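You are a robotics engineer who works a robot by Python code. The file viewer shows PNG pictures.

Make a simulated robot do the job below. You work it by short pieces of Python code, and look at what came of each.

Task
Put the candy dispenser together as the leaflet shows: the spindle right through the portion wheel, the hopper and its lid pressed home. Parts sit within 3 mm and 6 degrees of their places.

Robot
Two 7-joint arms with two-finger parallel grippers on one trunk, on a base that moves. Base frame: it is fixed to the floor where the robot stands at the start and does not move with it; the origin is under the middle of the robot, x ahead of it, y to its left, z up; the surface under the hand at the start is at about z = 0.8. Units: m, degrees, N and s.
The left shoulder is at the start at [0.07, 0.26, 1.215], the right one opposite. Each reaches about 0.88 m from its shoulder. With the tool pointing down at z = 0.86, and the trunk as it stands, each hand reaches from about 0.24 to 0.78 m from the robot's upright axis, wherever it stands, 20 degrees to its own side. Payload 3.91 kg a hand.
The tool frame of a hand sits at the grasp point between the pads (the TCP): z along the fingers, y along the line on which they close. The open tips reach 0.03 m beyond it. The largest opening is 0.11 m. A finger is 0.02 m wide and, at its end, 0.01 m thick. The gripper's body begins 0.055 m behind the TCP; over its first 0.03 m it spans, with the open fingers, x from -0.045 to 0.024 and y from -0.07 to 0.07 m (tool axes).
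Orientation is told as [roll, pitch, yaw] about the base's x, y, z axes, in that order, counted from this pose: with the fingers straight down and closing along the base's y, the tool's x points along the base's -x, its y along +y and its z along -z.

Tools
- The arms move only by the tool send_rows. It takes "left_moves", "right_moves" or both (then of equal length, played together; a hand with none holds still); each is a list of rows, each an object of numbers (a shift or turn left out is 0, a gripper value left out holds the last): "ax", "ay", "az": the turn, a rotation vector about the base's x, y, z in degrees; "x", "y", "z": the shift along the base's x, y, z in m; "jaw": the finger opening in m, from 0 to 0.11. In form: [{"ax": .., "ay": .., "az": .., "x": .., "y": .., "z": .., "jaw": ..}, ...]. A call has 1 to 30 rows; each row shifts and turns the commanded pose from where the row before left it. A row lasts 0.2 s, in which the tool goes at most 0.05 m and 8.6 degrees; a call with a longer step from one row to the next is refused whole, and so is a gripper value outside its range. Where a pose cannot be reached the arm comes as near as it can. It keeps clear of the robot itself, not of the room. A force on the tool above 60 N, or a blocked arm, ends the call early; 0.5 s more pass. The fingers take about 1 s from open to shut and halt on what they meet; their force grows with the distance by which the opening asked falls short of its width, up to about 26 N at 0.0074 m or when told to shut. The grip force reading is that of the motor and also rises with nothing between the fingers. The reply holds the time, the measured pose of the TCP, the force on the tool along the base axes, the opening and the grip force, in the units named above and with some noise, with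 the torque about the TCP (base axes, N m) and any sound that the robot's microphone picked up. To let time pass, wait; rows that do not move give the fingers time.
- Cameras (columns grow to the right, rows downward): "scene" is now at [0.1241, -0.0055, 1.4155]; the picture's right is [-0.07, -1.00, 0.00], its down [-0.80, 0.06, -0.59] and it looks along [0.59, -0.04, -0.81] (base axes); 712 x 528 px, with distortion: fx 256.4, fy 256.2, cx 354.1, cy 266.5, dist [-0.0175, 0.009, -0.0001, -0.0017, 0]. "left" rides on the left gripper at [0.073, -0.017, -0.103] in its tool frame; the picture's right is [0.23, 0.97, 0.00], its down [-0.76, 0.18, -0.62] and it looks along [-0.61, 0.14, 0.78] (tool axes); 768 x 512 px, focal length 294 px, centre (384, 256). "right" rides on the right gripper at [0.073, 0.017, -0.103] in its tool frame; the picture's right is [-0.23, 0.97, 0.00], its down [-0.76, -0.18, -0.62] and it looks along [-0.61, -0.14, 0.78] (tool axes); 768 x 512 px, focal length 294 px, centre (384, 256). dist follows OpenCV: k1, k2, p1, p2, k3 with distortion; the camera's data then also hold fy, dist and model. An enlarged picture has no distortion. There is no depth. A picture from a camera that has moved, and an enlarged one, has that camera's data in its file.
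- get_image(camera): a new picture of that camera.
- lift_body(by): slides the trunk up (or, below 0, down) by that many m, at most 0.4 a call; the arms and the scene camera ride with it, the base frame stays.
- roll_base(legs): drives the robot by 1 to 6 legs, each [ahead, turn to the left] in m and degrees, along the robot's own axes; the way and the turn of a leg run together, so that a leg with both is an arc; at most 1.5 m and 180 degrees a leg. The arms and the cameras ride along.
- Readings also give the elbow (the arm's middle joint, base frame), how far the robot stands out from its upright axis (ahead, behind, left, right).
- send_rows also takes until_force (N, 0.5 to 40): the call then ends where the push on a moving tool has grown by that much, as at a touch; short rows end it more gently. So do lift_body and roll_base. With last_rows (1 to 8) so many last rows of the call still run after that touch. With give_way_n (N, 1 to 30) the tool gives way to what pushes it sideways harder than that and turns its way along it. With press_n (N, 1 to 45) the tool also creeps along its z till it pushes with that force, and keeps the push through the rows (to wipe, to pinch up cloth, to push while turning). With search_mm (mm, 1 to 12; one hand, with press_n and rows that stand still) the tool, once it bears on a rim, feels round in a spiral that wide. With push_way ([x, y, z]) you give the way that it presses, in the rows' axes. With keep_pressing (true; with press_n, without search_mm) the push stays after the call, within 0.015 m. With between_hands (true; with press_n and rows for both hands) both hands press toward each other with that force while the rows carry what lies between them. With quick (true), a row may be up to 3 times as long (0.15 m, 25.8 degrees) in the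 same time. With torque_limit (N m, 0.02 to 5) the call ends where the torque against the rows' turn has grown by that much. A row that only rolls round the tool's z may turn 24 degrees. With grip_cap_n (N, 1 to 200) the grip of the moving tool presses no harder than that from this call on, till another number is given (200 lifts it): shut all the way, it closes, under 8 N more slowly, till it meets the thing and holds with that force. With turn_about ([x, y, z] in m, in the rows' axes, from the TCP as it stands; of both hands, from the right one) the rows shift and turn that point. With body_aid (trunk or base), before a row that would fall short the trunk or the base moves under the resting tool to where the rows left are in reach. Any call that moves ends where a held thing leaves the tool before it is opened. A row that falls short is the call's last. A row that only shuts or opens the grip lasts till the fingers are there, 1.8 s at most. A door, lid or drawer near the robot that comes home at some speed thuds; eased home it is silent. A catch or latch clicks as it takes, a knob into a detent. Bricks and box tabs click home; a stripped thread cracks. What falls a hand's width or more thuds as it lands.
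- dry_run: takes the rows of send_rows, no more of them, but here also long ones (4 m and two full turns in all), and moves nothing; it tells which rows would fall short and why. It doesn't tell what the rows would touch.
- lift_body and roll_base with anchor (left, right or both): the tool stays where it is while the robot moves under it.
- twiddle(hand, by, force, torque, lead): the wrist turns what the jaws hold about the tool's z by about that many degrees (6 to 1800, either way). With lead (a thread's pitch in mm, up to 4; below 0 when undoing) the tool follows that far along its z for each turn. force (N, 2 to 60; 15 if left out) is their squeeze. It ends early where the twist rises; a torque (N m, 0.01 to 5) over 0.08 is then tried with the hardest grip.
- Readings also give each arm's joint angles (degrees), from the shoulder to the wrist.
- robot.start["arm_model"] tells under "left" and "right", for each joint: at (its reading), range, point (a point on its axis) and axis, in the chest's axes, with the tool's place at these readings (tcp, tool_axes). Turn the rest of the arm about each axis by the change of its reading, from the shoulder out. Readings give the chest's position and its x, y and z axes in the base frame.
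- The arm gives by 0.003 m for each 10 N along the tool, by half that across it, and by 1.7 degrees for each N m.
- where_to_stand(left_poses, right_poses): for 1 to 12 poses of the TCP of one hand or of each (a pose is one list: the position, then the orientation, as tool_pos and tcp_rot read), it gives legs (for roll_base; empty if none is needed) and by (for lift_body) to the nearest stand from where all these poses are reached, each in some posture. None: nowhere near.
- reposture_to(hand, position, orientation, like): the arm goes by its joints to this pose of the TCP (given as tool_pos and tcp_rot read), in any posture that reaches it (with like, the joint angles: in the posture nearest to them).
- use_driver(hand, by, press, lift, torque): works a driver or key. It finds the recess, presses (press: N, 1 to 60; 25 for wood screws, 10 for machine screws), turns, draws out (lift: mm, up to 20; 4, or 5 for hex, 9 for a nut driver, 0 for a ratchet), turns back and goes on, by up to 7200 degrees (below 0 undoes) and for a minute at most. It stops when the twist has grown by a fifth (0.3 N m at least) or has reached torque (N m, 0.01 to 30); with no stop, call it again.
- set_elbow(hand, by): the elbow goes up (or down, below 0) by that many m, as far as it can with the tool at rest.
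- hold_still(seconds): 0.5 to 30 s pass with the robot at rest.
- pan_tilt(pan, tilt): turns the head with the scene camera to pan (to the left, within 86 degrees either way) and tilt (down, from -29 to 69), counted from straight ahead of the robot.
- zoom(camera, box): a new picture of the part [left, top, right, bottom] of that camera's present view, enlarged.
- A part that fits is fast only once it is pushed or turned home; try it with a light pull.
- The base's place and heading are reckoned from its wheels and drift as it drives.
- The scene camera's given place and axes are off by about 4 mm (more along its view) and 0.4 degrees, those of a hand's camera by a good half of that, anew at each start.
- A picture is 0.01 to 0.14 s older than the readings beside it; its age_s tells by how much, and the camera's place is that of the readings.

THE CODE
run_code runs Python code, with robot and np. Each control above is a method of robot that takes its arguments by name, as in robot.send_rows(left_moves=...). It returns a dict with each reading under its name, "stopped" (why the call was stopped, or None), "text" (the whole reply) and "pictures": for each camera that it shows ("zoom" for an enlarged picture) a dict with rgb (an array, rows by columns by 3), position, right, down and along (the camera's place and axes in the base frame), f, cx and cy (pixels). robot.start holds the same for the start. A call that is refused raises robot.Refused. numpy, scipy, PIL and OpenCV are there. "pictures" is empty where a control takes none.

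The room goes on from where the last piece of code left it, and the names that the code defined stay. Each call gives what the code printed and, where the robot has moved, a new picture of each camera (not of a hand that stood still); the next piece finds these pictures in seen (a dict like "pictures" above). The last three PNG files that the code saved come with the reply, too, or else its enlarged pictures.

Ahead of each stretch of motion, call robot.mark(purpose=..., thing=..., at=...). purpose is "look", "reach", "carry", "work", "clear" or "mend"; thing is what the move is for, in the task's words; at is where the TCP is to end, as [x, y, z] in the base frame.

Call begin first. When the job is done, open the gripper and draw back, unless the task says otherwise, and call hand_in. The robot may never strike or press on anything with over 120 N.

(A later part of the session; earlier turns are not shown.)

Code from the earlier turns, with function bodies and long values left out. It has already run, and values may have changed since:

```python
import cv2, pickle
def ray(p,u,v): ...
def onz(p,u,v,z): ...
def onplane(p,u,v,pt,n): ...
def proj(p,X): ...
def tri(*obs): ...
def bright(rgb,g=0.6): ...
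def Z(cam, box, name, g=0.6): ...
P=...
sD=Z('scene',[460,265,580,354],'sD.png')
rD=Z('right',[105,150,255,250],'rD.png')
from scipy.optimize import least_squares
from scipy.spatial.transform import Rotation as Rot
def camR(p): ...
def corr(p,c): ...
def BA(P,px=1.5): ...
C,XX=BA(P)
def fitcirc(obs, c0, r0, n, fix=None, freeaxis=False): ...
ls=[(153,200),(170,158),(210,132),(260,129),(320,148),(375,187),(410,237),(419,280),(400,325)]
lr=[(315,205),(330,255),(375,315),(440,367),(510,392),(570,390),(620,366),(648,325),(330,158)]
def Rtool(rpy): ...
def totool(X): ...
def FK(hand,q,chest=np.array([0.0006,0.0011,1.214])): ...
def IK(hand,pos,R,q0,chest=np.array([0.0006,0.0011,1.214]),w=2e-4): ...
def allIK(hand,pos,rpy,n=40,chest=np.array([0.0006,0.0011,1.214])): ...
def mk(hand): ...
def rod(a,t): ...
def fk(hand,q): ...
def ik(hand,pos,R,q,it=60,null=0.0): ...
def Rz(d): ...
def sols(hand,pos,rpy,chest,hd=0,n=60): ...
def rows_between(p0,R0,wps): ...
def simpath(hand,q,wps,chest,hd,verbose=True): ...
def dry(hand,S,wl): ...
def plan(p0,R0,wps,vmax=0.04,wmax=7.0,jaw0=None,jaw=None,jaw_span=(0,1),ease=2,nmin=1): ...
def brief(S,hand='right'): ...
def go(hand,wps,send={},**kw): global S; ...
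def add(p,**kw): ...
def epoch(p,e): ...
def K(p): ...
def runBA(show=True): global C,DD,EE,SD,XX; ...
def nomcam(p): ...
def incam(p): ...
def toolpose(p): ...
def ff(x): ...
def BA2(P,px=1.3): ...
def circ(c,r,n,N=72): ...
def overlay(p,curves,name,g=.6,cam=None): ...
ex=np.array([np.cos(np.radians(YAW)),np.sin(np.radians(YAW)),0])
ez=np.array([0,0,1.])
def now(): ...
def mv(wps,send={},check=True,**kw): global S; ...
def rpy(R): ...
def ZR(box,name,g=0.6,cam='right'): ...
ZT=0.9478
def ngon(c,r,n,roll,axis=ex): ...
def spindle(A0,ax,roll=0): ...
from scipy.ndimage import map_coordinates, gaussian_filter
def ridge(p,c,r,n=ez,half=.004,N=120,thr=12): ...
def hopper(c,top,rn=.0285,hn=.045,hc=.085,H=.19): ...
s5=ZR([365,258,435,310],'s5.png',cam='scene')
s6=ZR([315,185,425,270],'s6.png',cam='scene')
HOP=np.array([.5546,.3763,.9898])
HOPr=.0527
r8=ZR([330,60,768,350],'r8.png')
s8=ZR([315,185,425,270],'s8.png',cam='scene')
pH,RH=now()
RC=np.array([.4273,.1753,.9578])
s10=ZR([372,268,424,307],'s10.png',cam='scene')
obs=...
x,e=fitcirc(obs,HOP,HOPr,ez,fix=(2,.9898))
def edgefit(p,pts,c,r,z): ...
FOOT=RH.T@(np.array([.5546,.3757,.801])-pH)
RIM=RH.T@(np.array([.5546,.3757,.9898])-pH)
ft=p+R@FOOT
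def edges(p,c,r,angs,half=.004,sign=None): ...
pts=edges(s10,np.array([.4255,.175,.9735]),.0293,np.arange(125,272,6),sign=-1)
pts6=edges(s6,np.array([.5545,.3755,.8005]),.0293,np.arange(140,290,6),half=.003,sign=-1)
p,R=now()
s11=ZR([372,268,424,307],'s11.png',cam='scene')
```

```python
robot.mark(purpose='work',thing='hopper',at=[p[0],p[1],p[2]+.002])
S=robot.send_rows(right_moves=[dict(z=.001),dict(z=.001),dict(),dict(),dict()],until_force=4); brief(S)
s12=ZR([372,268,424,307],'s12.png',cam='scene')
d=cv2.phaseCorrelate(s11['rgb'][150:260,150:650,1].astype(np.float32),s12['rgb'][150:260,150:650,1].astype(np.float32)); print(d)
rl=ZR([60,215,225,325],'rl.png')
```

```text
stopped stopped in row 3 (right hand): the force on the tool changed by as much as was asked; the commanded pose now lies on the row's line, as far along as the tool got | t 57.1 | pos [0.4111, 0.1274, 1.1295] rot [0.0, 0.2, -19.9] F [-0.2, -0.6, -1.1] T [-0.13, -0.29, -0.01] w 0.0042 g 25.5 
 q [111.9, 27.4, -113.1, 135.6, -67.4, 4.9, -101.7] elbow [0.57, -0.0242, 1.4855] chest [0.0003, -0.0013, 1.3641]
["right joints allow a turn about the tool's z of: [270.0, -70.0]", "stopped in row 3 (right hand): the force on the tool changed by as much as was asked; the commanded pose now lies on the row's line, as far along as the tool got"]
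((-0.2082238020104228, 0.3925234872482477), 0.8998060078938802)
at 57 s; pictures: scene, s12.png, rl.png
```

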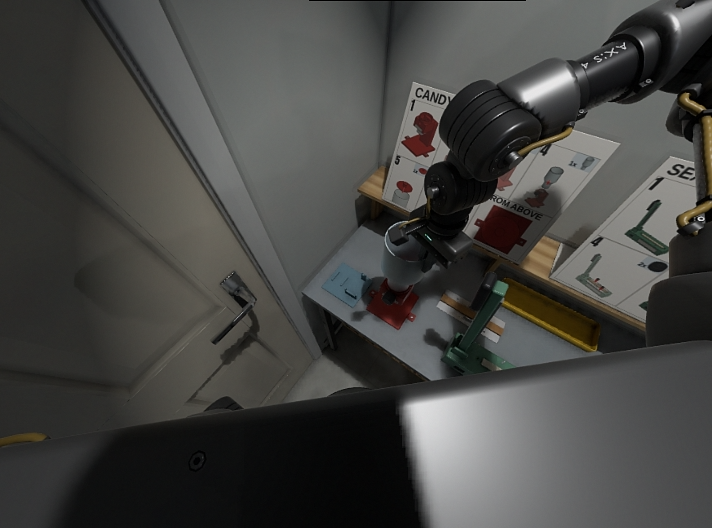

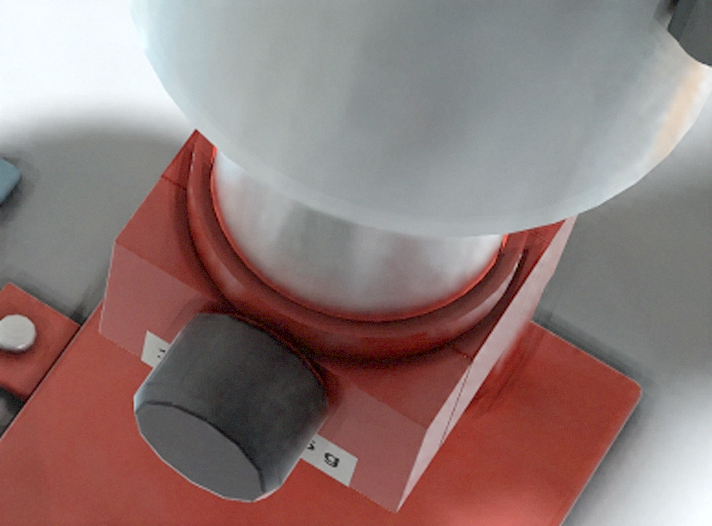

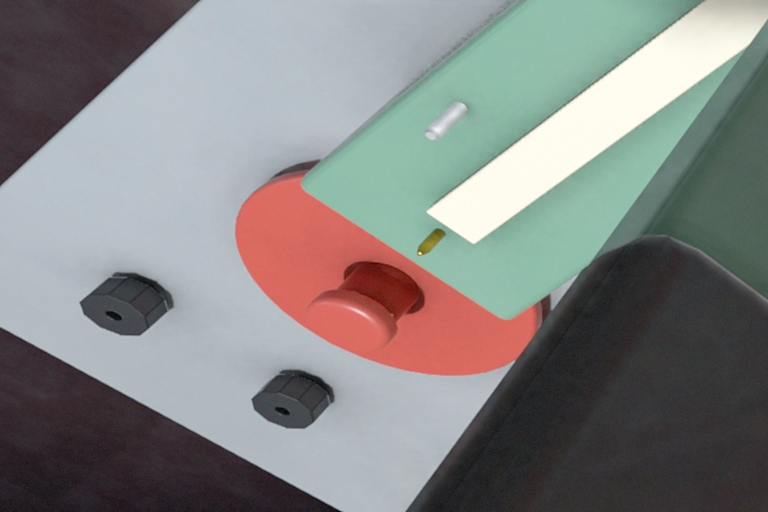

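```python
print('knob top',tri((K(sD),311,207),(K(rD),451,298),(K(rl),350,326)))
print('nut1',tri((K(sD),510,182),(K(rD),245,367),(K(rl),283,410)))
ll=[(236,230),(243,205),(265,183),(245,262),(275,298),(320,332),(380,361),(440,374),(490,372),(525,352),(540,325)]
print('lid',fitcirc([(K(sD),ls),(K(rD),lr),(K(rl),ll)],[.416,-.43,.812],.056,ez))
kt=[(K(sD),[(274,198),(285,181),(305,177),(330,185),(347,202),(350,220),(338,234)]),(K(rD),[(403,287),(412,312),(435,331),(465,336),(490,326),(499,305)]),(K(rl),[(307,316),(318,334),(345,347),(375,352),(392,343)])]
print('knob head',fitcirc(kt,[.416,-.43,.834],.012,ez))
p,R=now(); base=np.array([.003,0,0])
for h in (43.3,25,18,12):
    d=43.3-h; T=lambda w:Rz(d)@(np.array(w)-base)+base
    w0=[([p[0],p[1],1.26],-20)]
    if h>40: path=[([.53,0,1.26],-50),([.56,-.22,1.2],-90),([.45,-.42,1.0],-120),([.416,-.43,.845],-120),([.45,-.42,1.0],-120),([.56,-.22,1.2],-90),([.53,0,1.27],-80),([.427,.175,1.25],-70),([.427,.175,1.17],-70)]
    else: path=[([.45,-.25,1.2],-75),([.42,-.42,1.0],-95),([.416,-.43,.845],-95),([.42,-.42,1.0],-95),([.45,-.24,1.22],-90),([.44,0,1.27],-80),([.427,.175,1.25],-70),([.427,.175,1.17],-70)]
    wps=[(np.array(w),Rtool([0,0,y])) for w,y in w0]+[(T(w),Rtool([0,0,y+d])) for w,y in path]
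    print(h,robot.dry_run(right_moves=rows_between(p,R,wps))['text'])
    q=simpath('right',np.array(S['right_joint angles']),w0,np.array(S['chest position']),43.3,False)
    simpath('right',q,path,np.array(S['chest position']),h,h in (43.3,18))
```

```text
knob top (array([ 0.4143, -0.4229,  0.8416]), array([1.6, 1.1, 2.4]))
nut1 (array([ 0.4323, -0.5359,  0.8175]), array([1.1, 1. , 1.5]))
lid (array([ 0.4145, -0.4232,  0.8159,  0.0552]), np.float64(1.2834324473343808))
knob head (array([ 0.4135, -0.4221,  0.8429,  0.0154]), np.float64(1.3049538457037015))
43.3 right hand would fall short: row 3, 4, 5, 6, 7, 8 (row 3: joint 3, 5 at its end (1 is at the shoulder); short by 0.121 m and 21.0 degrees; another posture of the arm reaches the last pose; with body_aid the robot looks for a place from which the rows are in reach)
[0.53, 0, 1.26] -50 [ 141.   54. -123.  132.  -79.   28. -105.] 0.0 [ 0.55 -0.24  1.54]
[0.56, -0.22, 1.2] -90 [ 151.   72. -147.  137.  -84.   13.  -80.] 0.1031 [ 0.54 -0.34  1.47]
[0.45, -0.42, 1.0] -120 [  67.  127. -115.  121.  -46.   -8. -119.] 0.0 [ 0.31 -0.51  1.43]
[0.416, -0.43, 0.845] -120 [ 109.  136. -146.  102.  -50.  -21. -142.] 0.0 [ 0.25 -0.51  1.26]
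[0.45, -0.42, 1.0] -120 [  80.  130. -114.  120.  -59.  -10. -121.] 0.0 [ 0.28 -0.52  1.39]
[0.56, -0.22, 1.2] -90 [  22.  118.  -27.  132.  -70.   18. -103.] 0.0 [ 0.44 -0.42  1.53]
[0.53, 0, 1.27] -80 [-22. 138.  28. 131. -57.  30. -76.] 0.0 [ 0.49 -0.23  1.62]
[0.427, 0.175, 1.25] -70 [-65. 147.  89. 126. -84.  23. -62.] 0.0309 [ 0.57 -0.07  1.5 ]
[0.427, 0.175, 1.17] -70 [-66. 147.  73. 128. -71.  13. -62.] 0.0376 [ 0.58 -0.06  1.49]
25 right hand would fall short: row 2, 3, 4, 5, 6, 7 (row 2: joint 3, 4 at its end (1 is at the shoulder); short by 0.125 m and 19.0 degrees; another posture of the arm reaches the last pose; with body_aid the robot looks for a place from which the rows are in reach)
18 every row is in reach
[0.45, -0.25, 1.2] -75 [ 135.   61. -124.  141.  -79.   18. -102.] 0.0 [ 0.4  -0.48  1.5 ]
[0.42, -0.42, 1.0] -95 [  95.   92. -119.  124.  -70.  -13. -128.] 0.0 [ 0.28 -0.58  1.35]
[0.416, -0.43, 0.845] -95 [  58.   79. -114.  104.  -36.  -18. -139.] 0.0 [ 0.34 -0.55  1.3 ]
[0.42, -0.42, 1.0] -95 [  68.   92.  -93.  124.  -68.  -13. -128.] 0.0 [ 0.28 -0.58  1.36]
[0.45, -0.24, 1.22] -90 [ 137.   59. -122.  140.  -79.   22.  -85.] 0.0 [ 0.4  -0.47  1.51]
[0.44, 0, 1.27] -80 [ 131.   20. -109.  123.  -66.   30.  -70.] 0.0 [ 0.45 -0.24  1.59]
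[0.427, 0.175, 1.25] -70 [ 126.   -6. -110.   94.  -63.   34.  -80.] 0.0 [ 0.42 -0.07  1.58]
[0.427, 0.175, 1.17] -70 [ 117.   -7. -113.   96.  -61.   24.  -78.] 0.0 [ 0.45 -0.05  1.52]
12 every row is in reach
at 57 s; pictures: scene
```

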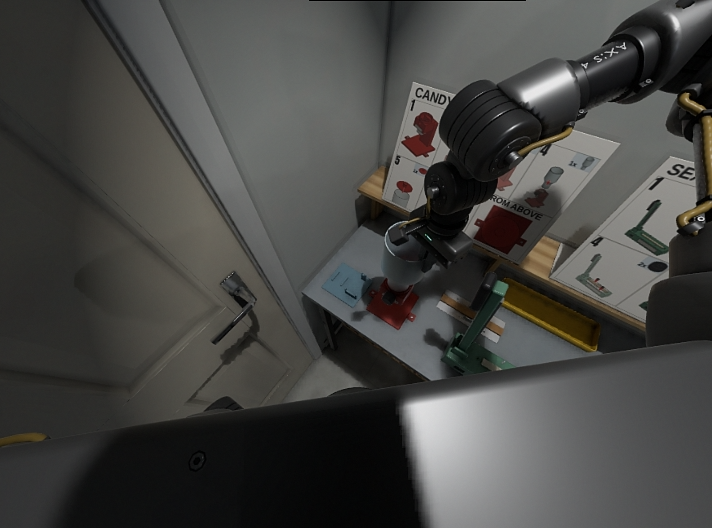

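```python
robot.mark(purpose='clear',thing='hopper',at=[p[0],p[1],1.26])
S=robot.send_rows(right_moves=[dict(jaw=0.024)]); brief(S)
mv([([p[0],p[1],1.20],None),([p[0]+.01,p[1]-.005,1.26],-28)],vmax=.035,jaw0=.024,jaw=.05,jaw_span=(.65,1))
s13=ZR([345,205,465,320],'s13.png',cam='scene')
r13=ZR([320,20,620,220],'r13.png')
robot.mark(purpose='reach',thing='lid',at=[.414,-.423,.85])
if S['right_tool_pos'][2]>1.25:
    S=robot.roll_base(legs=[[0,-30]]); brief(S); print(S['robot x, y, heading'])
    CUR=2
```

```text
stopped None | t 57.6 | pos [0.4113, 0.1276, 1.1294] rot [0.0, 0.1, -19.9] F [-0.5, 0.4, 0.1] T [0.03, -0.02, 0.01] w 0.0241 g 0.1 
 q [111.9, 27.4, -113.1, 135.5, -67.4, 4.9, -101.7] elbow [0.57, -0.0242, 1.4855] chest [0.0004, -0.0012, 1.364]
["right joints allow a turn about the tool's z of: [270.0, -70.0]"]
stopped None | t 59.3 | pos [0.4188, 0.122, 1.2605] rot [0.0, 0.4, -27.8] F [-0.6, 0.8, -1.5] T [0.04, -0.02, 0.0] w 0.0502 g 0.0 
 q [129.0, 32.2, -105.3, 133.6, -71.0, 27.9, -97.0] elbow [0.5457, -0.0862, 1.5712] chest [0.0001, -0.0013, 1.3644]
["right joints allow a turn about the tool's z of: [260.0, -70.0]"]
stopped None | t 61.5 | pos [0.4228, -0.1048, 1.2589] rot [0.0, 0.3, -57.7] F [-0.4, -0.1, 0.2] T [-0.02, 0.01, -0.01] w 0.0502 g 0.0 
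 q [128.9, 32.0, -105.3, 133.6, -71.1, 27.8, -97.0] elbow [0.4305, -0.3447, 1.5675] chest [0.0003, -0.0019, 1.3644]
[0.0007, 0.0008, 13.3]
at 62 s; pictures: scene, right, left, s13.png, r13.png
```

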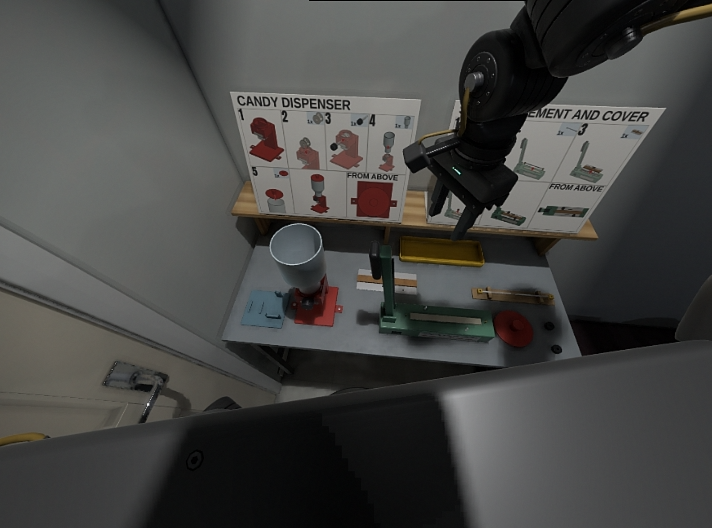

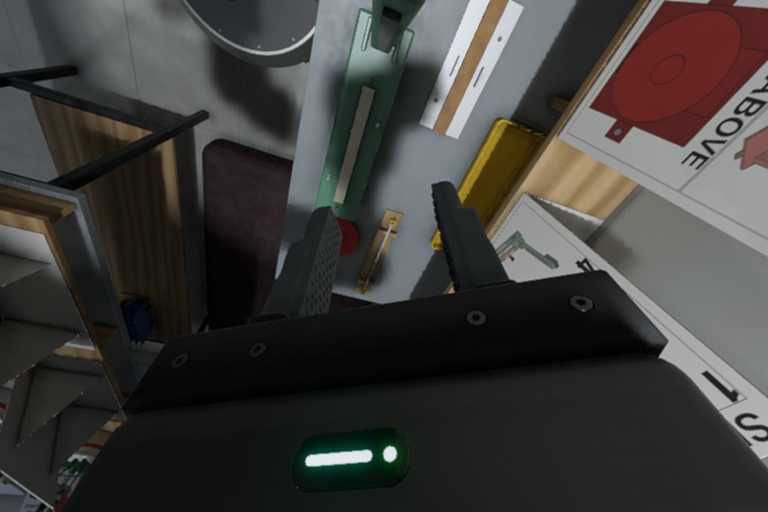

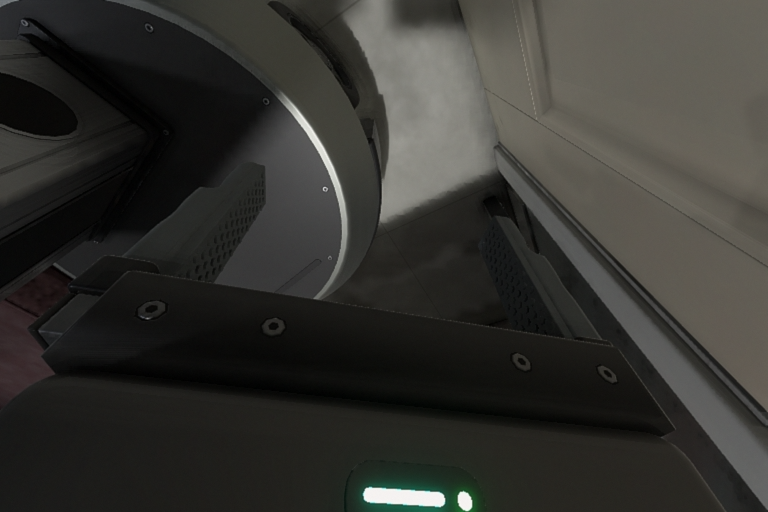

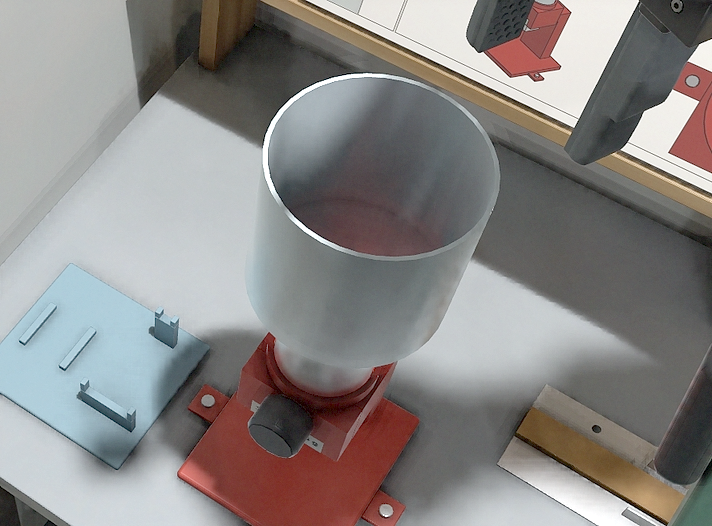

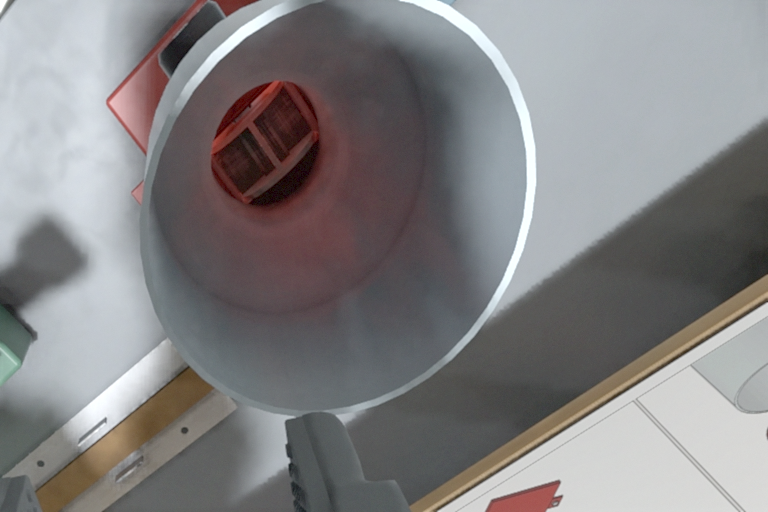

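```python
CUR=1
c=np.array([.4273,.1753,1.137])
obs=[(K(p),ridge(p,c,.0527,half=.005)) for p in (s13,r13)]
x,e=fitcirc(obs,c,.0527,ez); print('rim ep1',x,e,[len(o[1]) for o in obs]); RIM1=x[:3].copy()
for o in obs: print(fitcirc([o],c,.0527,ez,fix=(2,1.137)))
CUR=2
s14=ZR([228,215,378,335],'s14.png',cam='scene')
s15=ZR([465,282,575,364],'s15.png',cam='scene')
```

```text
rim ep1 [0.427  0.1747 1.1383 0.0527] 0.5014766627459986 [101, 66]
(array([0.4279, 0.1752, 1.137 , 0.0527]), np.float64(0.22652893622482512))
(array([0.4275, 0.1742, 1.137 , 0.0534]), np.float64(0.5823236090641302))
at 62 s; pictures: s14.png, s15.png
```

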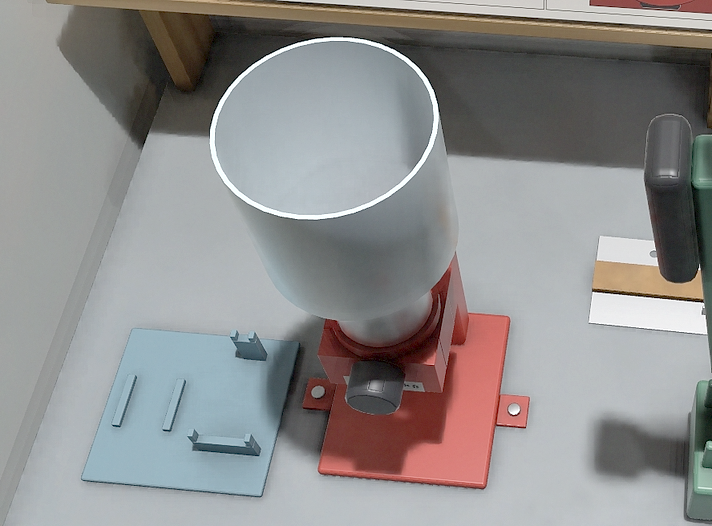

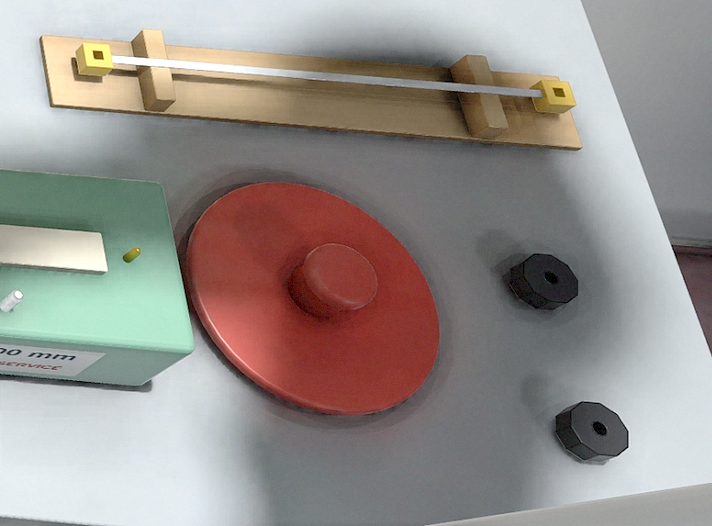

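```python
add(s14,screwL=(318,392),screwR=(514,409),trayFL=(133,328),trayNL=(82,479),trayNR=(261,496),trayFR=(299,342),topFL=(318,352),botFR=(443,392))
add(s15,nut1=(551,278),nut2=(600,428),st1=(102,233),st2=(107,271),lidknob=(341,276))
add(rl,nut1=(283,410),nut2=(114,315),st1=(474,243),st2=(427,212))
add(s13,screwL=(208,401),screwR=(386,511),trayFL=(71,263),trayNR=(117,468),trayFR=(210,346))
P.pop('wheld',None)
runBA(False)
for k in ('screwL','screwR','holeF','holeB','nut1','nut2','st1','st2','lidknob'): print(k,XX[k],(SD[k]*1000).round(1),[round(float(np.linalg.norm(proj(K(p),XX[k])[0]-[u,v])),1) for p,u,v in P[k]])
c=np.array([.4273,.174,1.138])
obs=[(K(p),ridge(p,c,.0527,half=.006)) for p in (s13,r13,s14)]
x,e=fitcirc(obs,c,.0527,ez); print('rim',x,e,[len(o[1]) for o in obs]); RIM2=x[:3].copy()
l2=[(188,262),(200,215),(235,188),(280,182),(335,196),(390,235),(425,282),(439,335),(428,380)]
x,e=fitcirc([(K(sD),ls),(K(rD),lr),(K(rl),ll),(K(s15),l2)],[.416,-.43,.812],.056,ez); print('lid',x,e); LID=x
k2=[(304,268),(312,249),(333,243),(358,252),(374,272),(377,292),(366,306)]
x,e=fitcirc(kt+[(K(s15),k2)],[.416,-.43,.834],.012,ez); print('knob head',x,e); KN=x
```

```text
finger [0.0099 0.001  0.0295]
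scene [-1.3683 -1.1539  0.0259] [ 0.0482 -0.4907 -0.0658]
left [-1.4824 -1.5372  5.2541] [ 0.0798  0.0817 -0.0297]
right [-0.5707 -0.6299 -3.8481] [-0.056   0.1407 -0.0436]
{0: (array([0.1923, 0.6876]), np.float64(0.2502662850518819)), 1: (array([0.3167, 0.4244]), np.float64(-0.21494844152747142))}
screwL [0.4282 0.2461 0.8074] [1.2 1.1 1.3] [1.1, 0.0, 0.7, 1.0, 0.9, 0.7, 0.4, 0.8, 0.1, 0.9, 0.4, 0.9, 0.3]
screwR [0.4286 0.1024 0.8072] [1.2 1.1 1.3] [1.4, 0.2, 0.6, 1.1, 1.4, 0.3, 0.5, 1.1, 0.8, 0.8, 0.2]
holeF [0.3946 0.1741 0.936 ] [1.1 1.1 1.1] [1.0, 0.6, 1.0, 0.2, 0.3, 0.6, 1.2, 1.0, 1.1, 0.3]
holeB [0.4442 0.1742 0.9361] [1.2 1.1 1.2] [0.6, 0.5, 0.6, 0.7, 0.6, 0.5, 0.8, 0.5]
nut1 [ 0.4306 -0.5366  0.8174] [1.9 3.  3. ] [0.6, 0.2, 0.3, 0.3]
nut2 [ 0.361  -0.5366  0.8176] [1.7 3.  2.9] [0.5, 0.6, 0.5, 0.3]
st1 [ 0.4104 -0.3059  0.8701] [1.4 1.7 2.2] [0.5, 0.3, 0.8, 0.1]
st2 [ 0.3929 -0.3059  0.8699] [1.4 1.7 2.2] [1.4, 0.5, 0.4, 1.9]
lidknob [ 0.4136 -0.4258  0.8386] [2.1 3.3 4.1] [1.0, 0.3, 0.9]
rim [0.4277 0.1741 1.1381 0.0526] 0.4835512141225131 [103, 63, 120]
lid [ 0.4135 -0.4254  0.8137  0.0557] 0.5834943084226655
knob head [ 0.4134 -0.4234  0.8419  0.0156] 1.2781017526894587
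at 62 s; pictures: none, as the robot has not moved
```

```python
robot.mark(purpose='reach',thing='lid',at=[.4135,-.425,.848])
mv([([.45,-.25,1.20],-72),([.425,-.40,1.03],-88),([.4135,-.425,.905],-90)],vmax=.04,ease=3)
p,R=now(); print(p,rpy(R))
r15=ZR([240,70,520,270],'r15.png')
overlay(r15,[(circ(LID[:3],LID[3],ez),'lime'),(circ(LID[:3]*[1,1,0]+ez*.840,.015,ez),'cyan')],'o1.png')
```

```text
stopped None | t 65.3 | pos [0.4137, -0.4246, 0.9057] rot [-0.3, 0.1, -89.8] F [-0.2, -0.4, 0.2] T [-0.04, 0.0, 0.0] w 0.0502 g 0.2 
 q [78.6, 77.8, -123.6, 111.4, -48.1, -16.8, -139.0] elbow [0.3103, -0.5655, 1.327] chest [-0.0002, -0.0009, 1.3643]
["right joints allow a turn about the tool's z of: [310.0, -30.0]"]
[ 0.4129 -0.4254  0.904 ] [ -0.3801   0.0905 -89.8807]
at 65 s; pictures: scene, right, r15.png, o1.png
```

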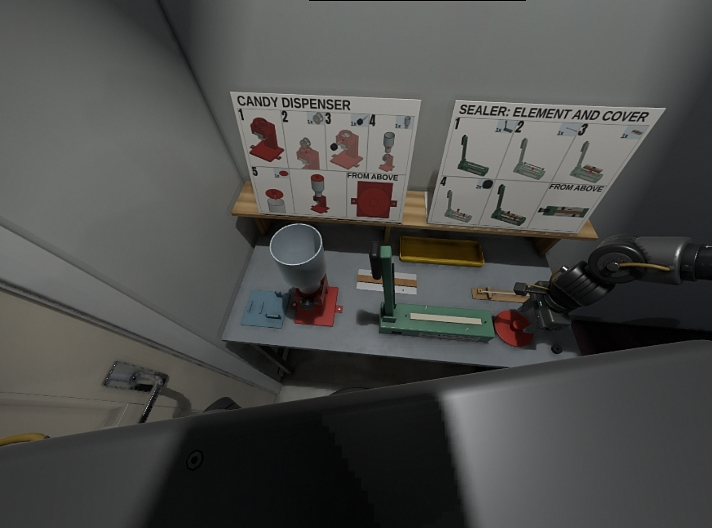

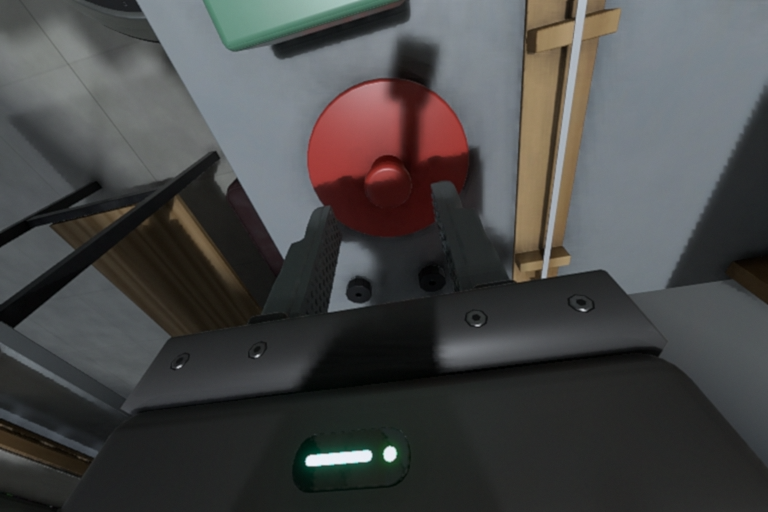

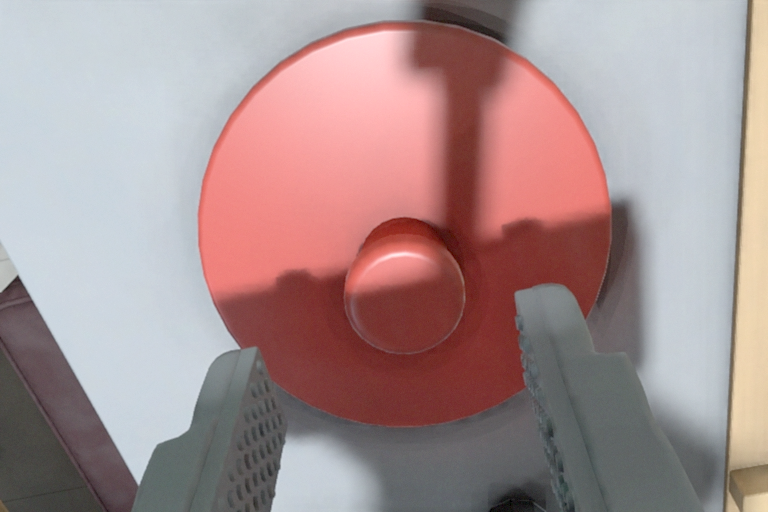

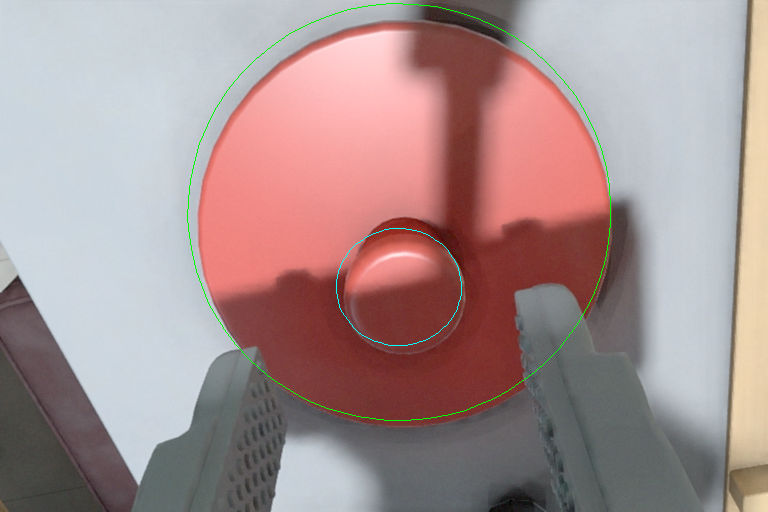

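```python
l3=[(198,220),(215,140),(270,68),(330,36),(395,20),(470,31),(540,70),(590,135),(611,215),(604,280),(500,402),(440,423),(390,427),(330,413),(215,300)]
k3=[(344,293),(355,330),(380,349),(410,353),(445,338),(465,300),(458,268),(349,270)]
print('lid all',fitcirc([(K(sD),ls),(K(rD),lr),(K(rl),ll),(K(s15),l2),(K(r15),l3)],[.416,-.43,.812],.056,ez))
print('lid ep2',fitcirc([(K(s15),l2),(K(r15),l3)],[.416,-.43,.812],.056,ez))
for z in (.808,.811,.814): print(fitcirc([(K(r15),l3)],[.416,-.43,.812],.056,ez,fix=(2,z)))
for z in (.832,.835,.838): print('knob',fitcirc([(K(r15),k3)],[.416,-.43,.835],.015,ez,fix=(2,z)))
print('knob ep2',fitcirc([(K(s15),k2),(K(r15),k3)],[.416,-.43,.835],.015,ez))
```

```text
lid all (array([ 0.4143, -0.4277,  0.8119,  0.0557]), np.float64(0.9582931298783551))
lid ep2 (array([ 0.4144, -0.4292,  0.8096,  0.0562]), np.float64(0.937805940447769))
(array([ 0.4138, -0.4306,  0.808 ,  0.0567]), np.float64(0.3075949637365517))
(array([ 0.4141, -0.4294,  0.811 ,  0.0559]), np.float64(0.3030182805504642))
(array([ 0.4143, -0.4282,  0.814 ,  0.055 ]), np.float64(0.29844159736436987))
knob (array([ 0.4135, -0.4316,  0.832 ,  0.0155]), np.float64(0.12072421065013621))
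knob (array([ 0.4138, -0.4302,  0.835 ,  0.0153]), np.float64(0.11868526530291452))
knob (array([ 0.4141, -0.4288,  0.838 ,  0.015 ]), np.float64(0.11664631995567899))
knob ep2 (array([ 0.4143, -0.428 ,  0.8369,  0.0155]), np.float64(0.7486705983268066))
at 65 s; pictures: none, as the robot has not moved
```

```python
chk=ZR([240,70,520,270],None)
sh=cv2.phaseCorrelate(r15['rgb'][:,:,1].astype(np.float32),chk['rgb'][:,:,1].astype(np.float32)); print(sh, np.abs(r15['rgb'].astype(float)-chk['rgb']).mean())
p,R=now(); print(p,rpy(R))
if np.hypot(*sh[0])<2:
    mv([([.4141,-.4288,.885],-90),([.4141,-.4288,.846],-90)],send=dict(until_force=4),vmax=.012,ease=1)
    p,R=now(); print(p,rpy(R))
    r16a=ZR([210,60,560,310],'r16a.png')
    if S['stopped'] is None:
        S=robot.send_rows(right_moves=[dict(jaw=0.0)]); brief(S)
    p,R=now(); print(p,rpy(R))
    r16=ZR([210,60,560,310],'r16.png')
```

```text
((0.002358751871440745, -0.00746925928933706), 0.9774893394981822) 1.3267466227213542
[ 0.4129 -0.4254  0.904 ] [ -0.3801   0.0905 -89.8807]
stopped None | t 68.0 | pos [0.4143, -0.429, 0.8474] rot [0.2, -0.2, -89.8] F [-0.3, -0.3, -0.7] T [0.01, 0.01, -0.03] w 0.0502 g 0.1 
 q [67.9, 72.3, -122.9, 103.0, -37.5, -17.3, -142.4] elbow [0.3286, -0.5502, 1.298] chest [0.0001, -0.0008, 1.364]
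["right joints allow a turn about the tool's z of: [320.0, -30.0]"]
[ 0.4142 -0.4282  0.8462] [  0.2583  -0.2847 -89.8668]
stopped None | t 68.8 | pos [0.4144, -0.4293, 0.8472] rot [0.2, -0.2, -89.8] F [-0.1, 0.5, -0.6] T [0.02, -0.04, -0.02] w 0.0281 g 26.5 
 q [67.9, 72.3, -122.9, 102.8, -37.4, -17.2, -142.4] elbow [0.33, -0.5503, 1.2953] chest [-0.0002, -0.0007, 1.364]
["right joints allow a turn about the tool's z of: [320.0, -30.0]"]
[ 0.4142 -0.4284  0.846 ] [  0.2601  -0.2688 -89.8666]
at 69 s; pictures: scene, right, r16a.png, r16.png
```

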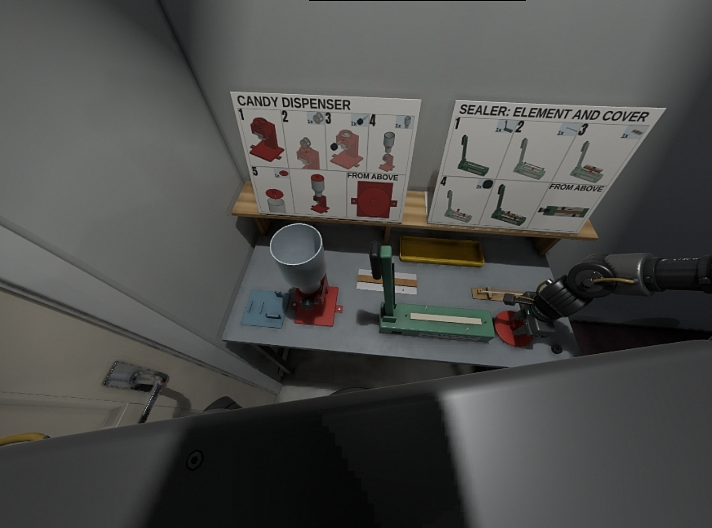

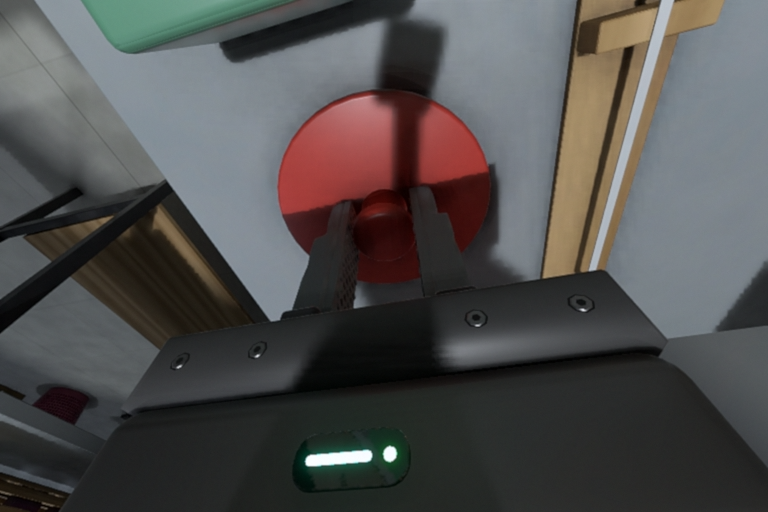

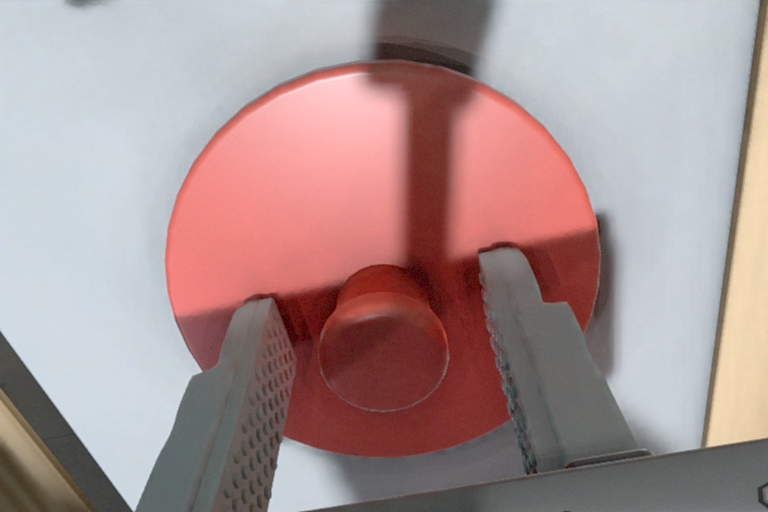

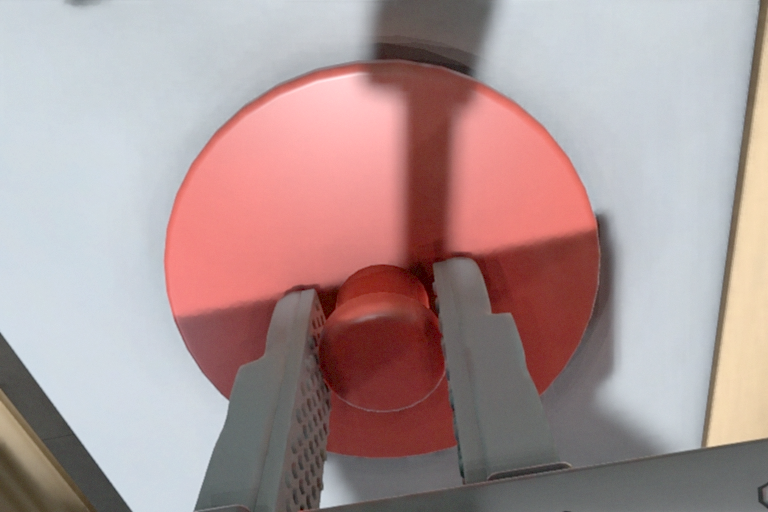

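```python
def redge(p,c,r,angs,half=.005):
    q=K(p); a=p['rgb'].astype(float); g=gaussian_filter((a[:,:,0]-a[:,:,2])/(a.sum(2)+10),1.0); out=[]
    rr=r+np.linspace(-half,half,161)
    for t in np.radians(angs):
        uv=proj(q,c+np.outer(rr,[np.cos(t),np.sin(t),0]))
        if uv.min()<2 or uv[:,0].max()>g.shape[1]-3 or uv[:,1].max()>g.shape[0]-3: continue
        v=map_coordinates(g,[uv[:,1],uv[:,0]],order=1)
        if v[:20].mean()-v[-20:].mean()<.12: continue
        out.append(tuple(uv[np.argmin(np.gradient(v))]))
    return out
pL,RL=now()
c=np.array([.4141,-.4288,.812]); A=np.arange(0,360,4)
o15=(K(r15),redge(r15,c,.0557,A)); o16=(K(r16),redge(r16,c,.0557,A))
x,e=fitcirc([o15,o16],c,.0557,ez); print(x,e,len(o15[1]),len(o16[1]))
for z in (.810,.812,.814): print(z,fitcirc([o15],c,.0557,ez,fix=(2,z)),fitcirc([o16],c,.0557,ez,fix=(2,z)))
x,e=fitcirc([o16],c,.0557,ez,fix=(2,.812)); LIDT=RL.T@(x[:3]-pL); LIDN=RL.T@ez; LIDr=x[3]; print(LIDT,LIDN)
robot.mark(purpose='carry',thing='lid',at=[.4277,.1741,1.176])
mv([([.417,-.425,.94],-90),([.45,-.28,1.19],-90),([.447,-.13,1.265],-90),([.435,.09,1.265],-85),([.4277,.1741,1.203],-85)],vmax=.04,ease=3)
p,R=now(); print(p,rpy(R))
r17=ZR([210,60,560,310],'r17.png')
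s17=ZR([250,195,360,280],'s17.png',cam='scene')
```

```text
[ 0.4142 -0.4284  0.8128  0.0551] 0.5101092551973452 76 71
0.81 (array([ 0.4139, -0.4297,  0.81  ,  0.0559]), np.float64(0.671394667740346)) (array([ 0.4139, -0.4298,  0.81  ,  0.0563]), np.float64(0.16900601980561453))
0.812 (array([ 0.4141, -0.4289,  0.812 ,  0.0553]), np.float64(0.6646681908105492)) (array([ 0.4142, -0.4287,  0.812 ,  0.0555]), np.float64(0.16661403237128009))
0.814 (array([ 0.4143, -0.4281,  0.814 ,  0.0547]), np.float64(0.6579417138807397)) (array([ 0.4144, -0.4276,  0.814 ,  0.0547]), np.float64(0.16422204493694065))
[-0.0002 -0.0002  0.034 ] [-0.0047  0.0045 -1.    ]
stopped None | t 74.2 | pos [0.4285, 0.1766, 1.2044] rot [0.1, 0.4, -85.0] F [0.0, -0.7, -1.1] T [0.01, 0.02, 0.02] w 0.0281 g 25.7 
 q [119.6, -10.9, -109.8, 90.7, -63.2, 28.5, -68.0] elbow [0.42, -0.0617, 1.5361] chest [0.001, -0.0002, 1.3651]
["right joints allow a turn about the tool's z of: [240.0, -110.0]"]
[0.4284 0.1747 1.2042] [  0.0017   0.2611 -85.1652]
at 74 s; pictures: scene, right, r17.png, s17.png
```

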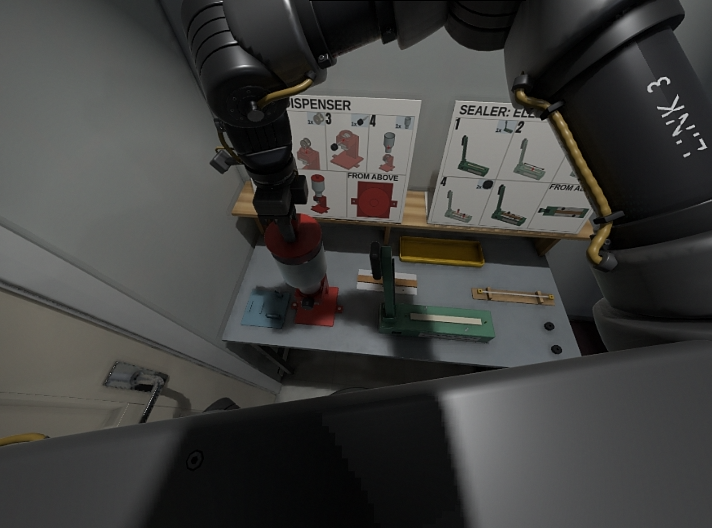

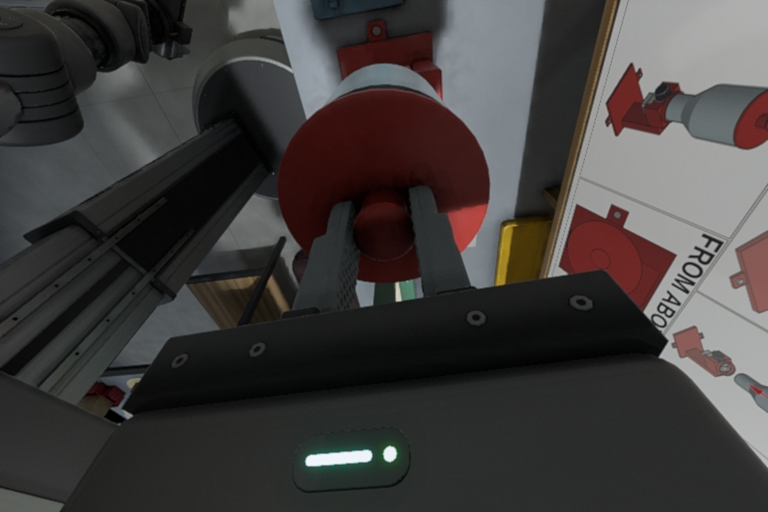

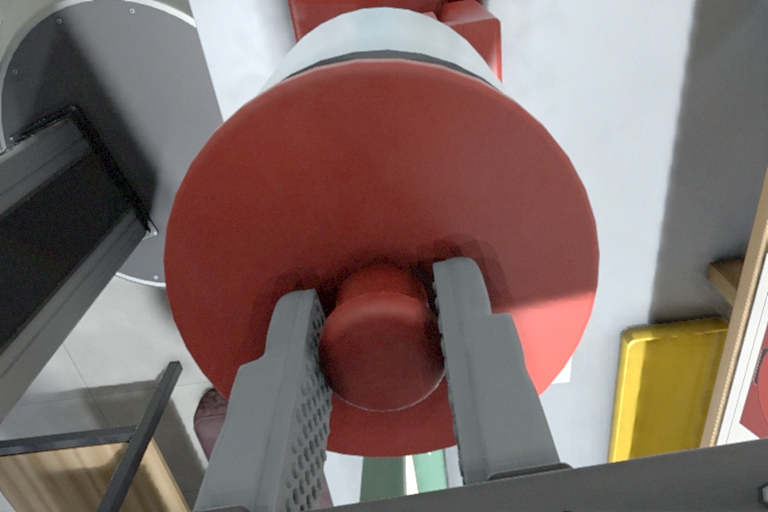

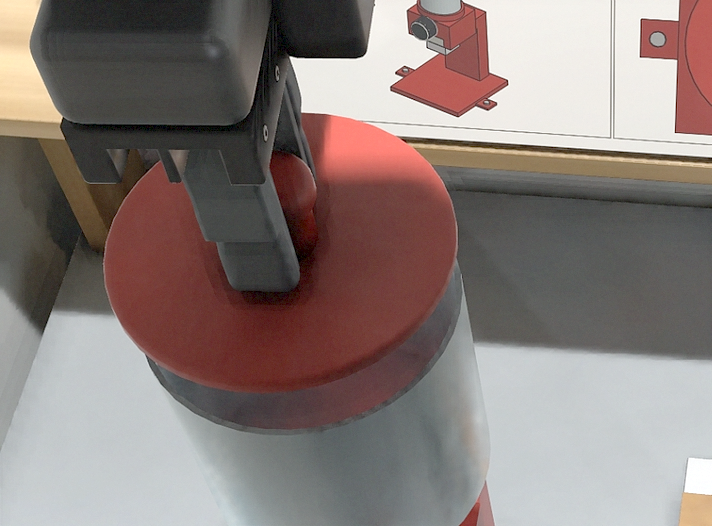

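```python
lc=p+R@LIDT; print('lid by hand pose',lc,'normal',R@LIDN)
def outer(pp,c,r,angs,half=.003):
    q=K(pp); g=gaussian_filter(pp['rgb'].astype(float)[:,:,2],.8); out=[]; rr=r+np.linspace(-half,half,121)
    for t in np.radians(angs):
        uv=proj(q,c+np.outer(rr,[np.cos(t),np.sin(t),0])); v=map_coordinates(g,[uv[:,1],uv[:,0]],order=1); d=np.gradient(v)
        out.append(tuple(uv[np.argmax(d)]))
    return out
oh=outer(r17,RIM2,.0539,np.arange(48,126,4)); os_=outer(s17,RIM2,.0539,np.arange(140,270,4))
print('rim hand',*edgefit(r17,oh,RIM2,.0539,RIM2[2]))
print('rim scene',*edgefit(s17,os_,RIM2,.0539,RIM2[2]))
print('lid hand',fitcirc([(K(r17),redge(r17,lc,.0555,A))],lc,.0555,ez,fix=(2,lc[2])))
sl=[(104,265),(115,215),(140,182),(325,114),(380,126),(425,160),(450,200),(457,240),(445,290),(410,340),(360,374),(300,391),(240,392),(180,374),(135,337),(112,300)]
print('lid scene',fitcirc([(K(s17),sl)],lc,.0555,ez,fix=(2,lc[2]-.0005)))
overlay(s17,[(circ(lc,.0555,ez),'lime'),(circ(RIM2,.0539,ez),'cyan')],'o1.png'); overlay(r17,[(circ(lc,.0555,ez),'lime'),(circ(RIM2,.0539,ez),'cyan')],'o2.png')
```

```text
lid by hand pose [0.4281 0.1747 1.1702] normal [ 0.0053 -0.0088  0.9999]
rim hand [0.428  0.1742] [ 0.3  0.2  0.1  0.1  0.1 -0.   0.1 -0.1  0.  -0.2 -0.2 -0.2 -0.2 -0.2
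 -0.4 -0.2 -0.4 -0.1  0.5  1.1]
rim scene [0.4281 0.1744] [-0.   0.3 -0.   0.2  0.2  0.2  0.2  0.2  0.3  0.3 -1.7  0.1 -1.5  0.4
  0.3  0.6  0.2 -1.7  0.4  0.3  0.1  0.4  0.2  0.1  0.1  0.   0.3  0.1
  0.  -0.1  0.1 -0.1 -0.2]
lid hand (array([0.4281, 0.1752, 1.1702, 0.0553]), np.float64(0.5171302430908347))
lid scene (array([0.4251, 0.1732, 1.1697, 0.0561]), np.float64(1.005116343233202))
at 74 s; pictures: o1.png, o2.png
```

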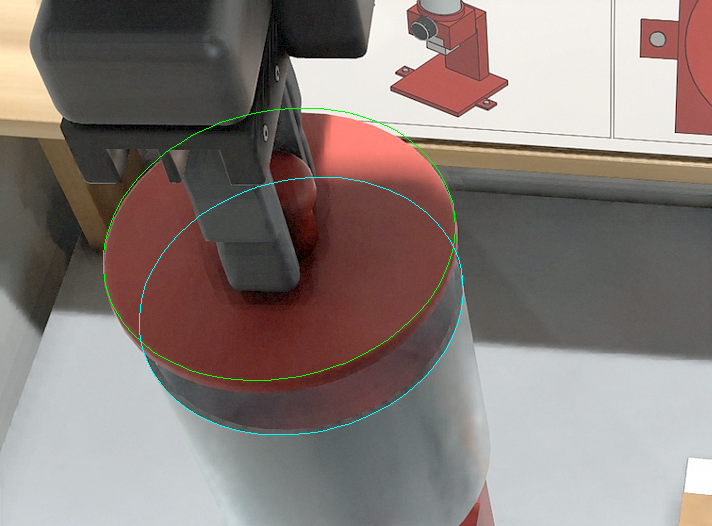

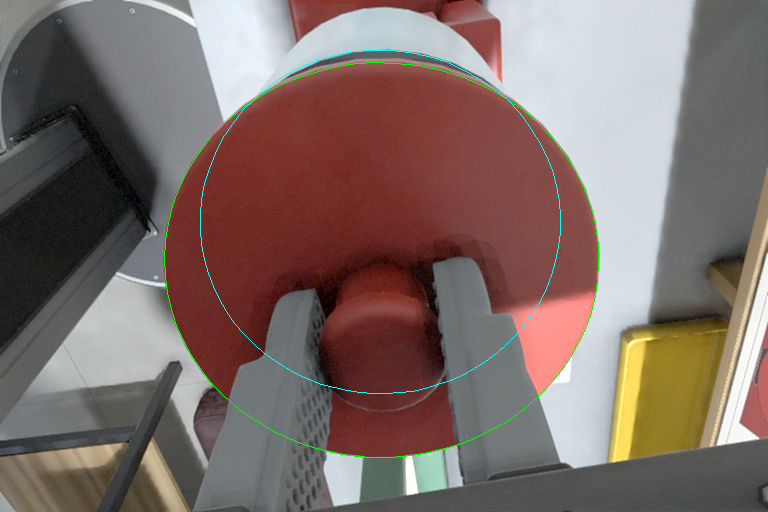

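```python
Rlev=Rot.from_rotvec(np.cross(R@LIDN,ez)).as_matrix()@R
mv([(p+[0,-.0002,-.010],Rlev),(p+[0,-.0002,-.034],Rlev)],send=dict(until_force=6),vmax=.0035,ease=1)
p,R=now(); print(p,rpy(R),'lid',p+R@LIDT)
r18=ZR([210,60,560,310],'r18.png')
s18=ZR([250,195,360,280],'s18.png',cam='scene')
```

```text
stopped stopped in row 11 (right hand): the force on the tool changed by as much as was asked; the commanded pose now lies on the row's line, as far along as the tool got | t 77.0 | pos [0.4266, 0.1752, 1.1759] rot [0.1, 0.0, -85.0] F [0.2, 0.9, 0.8] T [0.01, -0.04, 0.01] w 0.0281 g 26.3 
 q [116.7, -11.8, -111.4, 90.9, -62.5, 25.6, -67.5] elbow [0.4244, -0.0567, 1.5188] chest [0.0006, -0.0005, 1.365]
["right joints allow a turn about the tool's z of: [240.0, -110.0]", 'heard: snap, pop', "stopped in row 11 (right hand): the force on the tool changed by as much as was asked; the commanded pose now lies on the row's line, as far along as the tool got"]
[0.4265 0.1738 1.1757] [  0.0463  -0.1323 -85.2385] lid [0.4263 0.1736 1.1417]
at 77 s; pictures: scene, right, r18.png, s18.png
```

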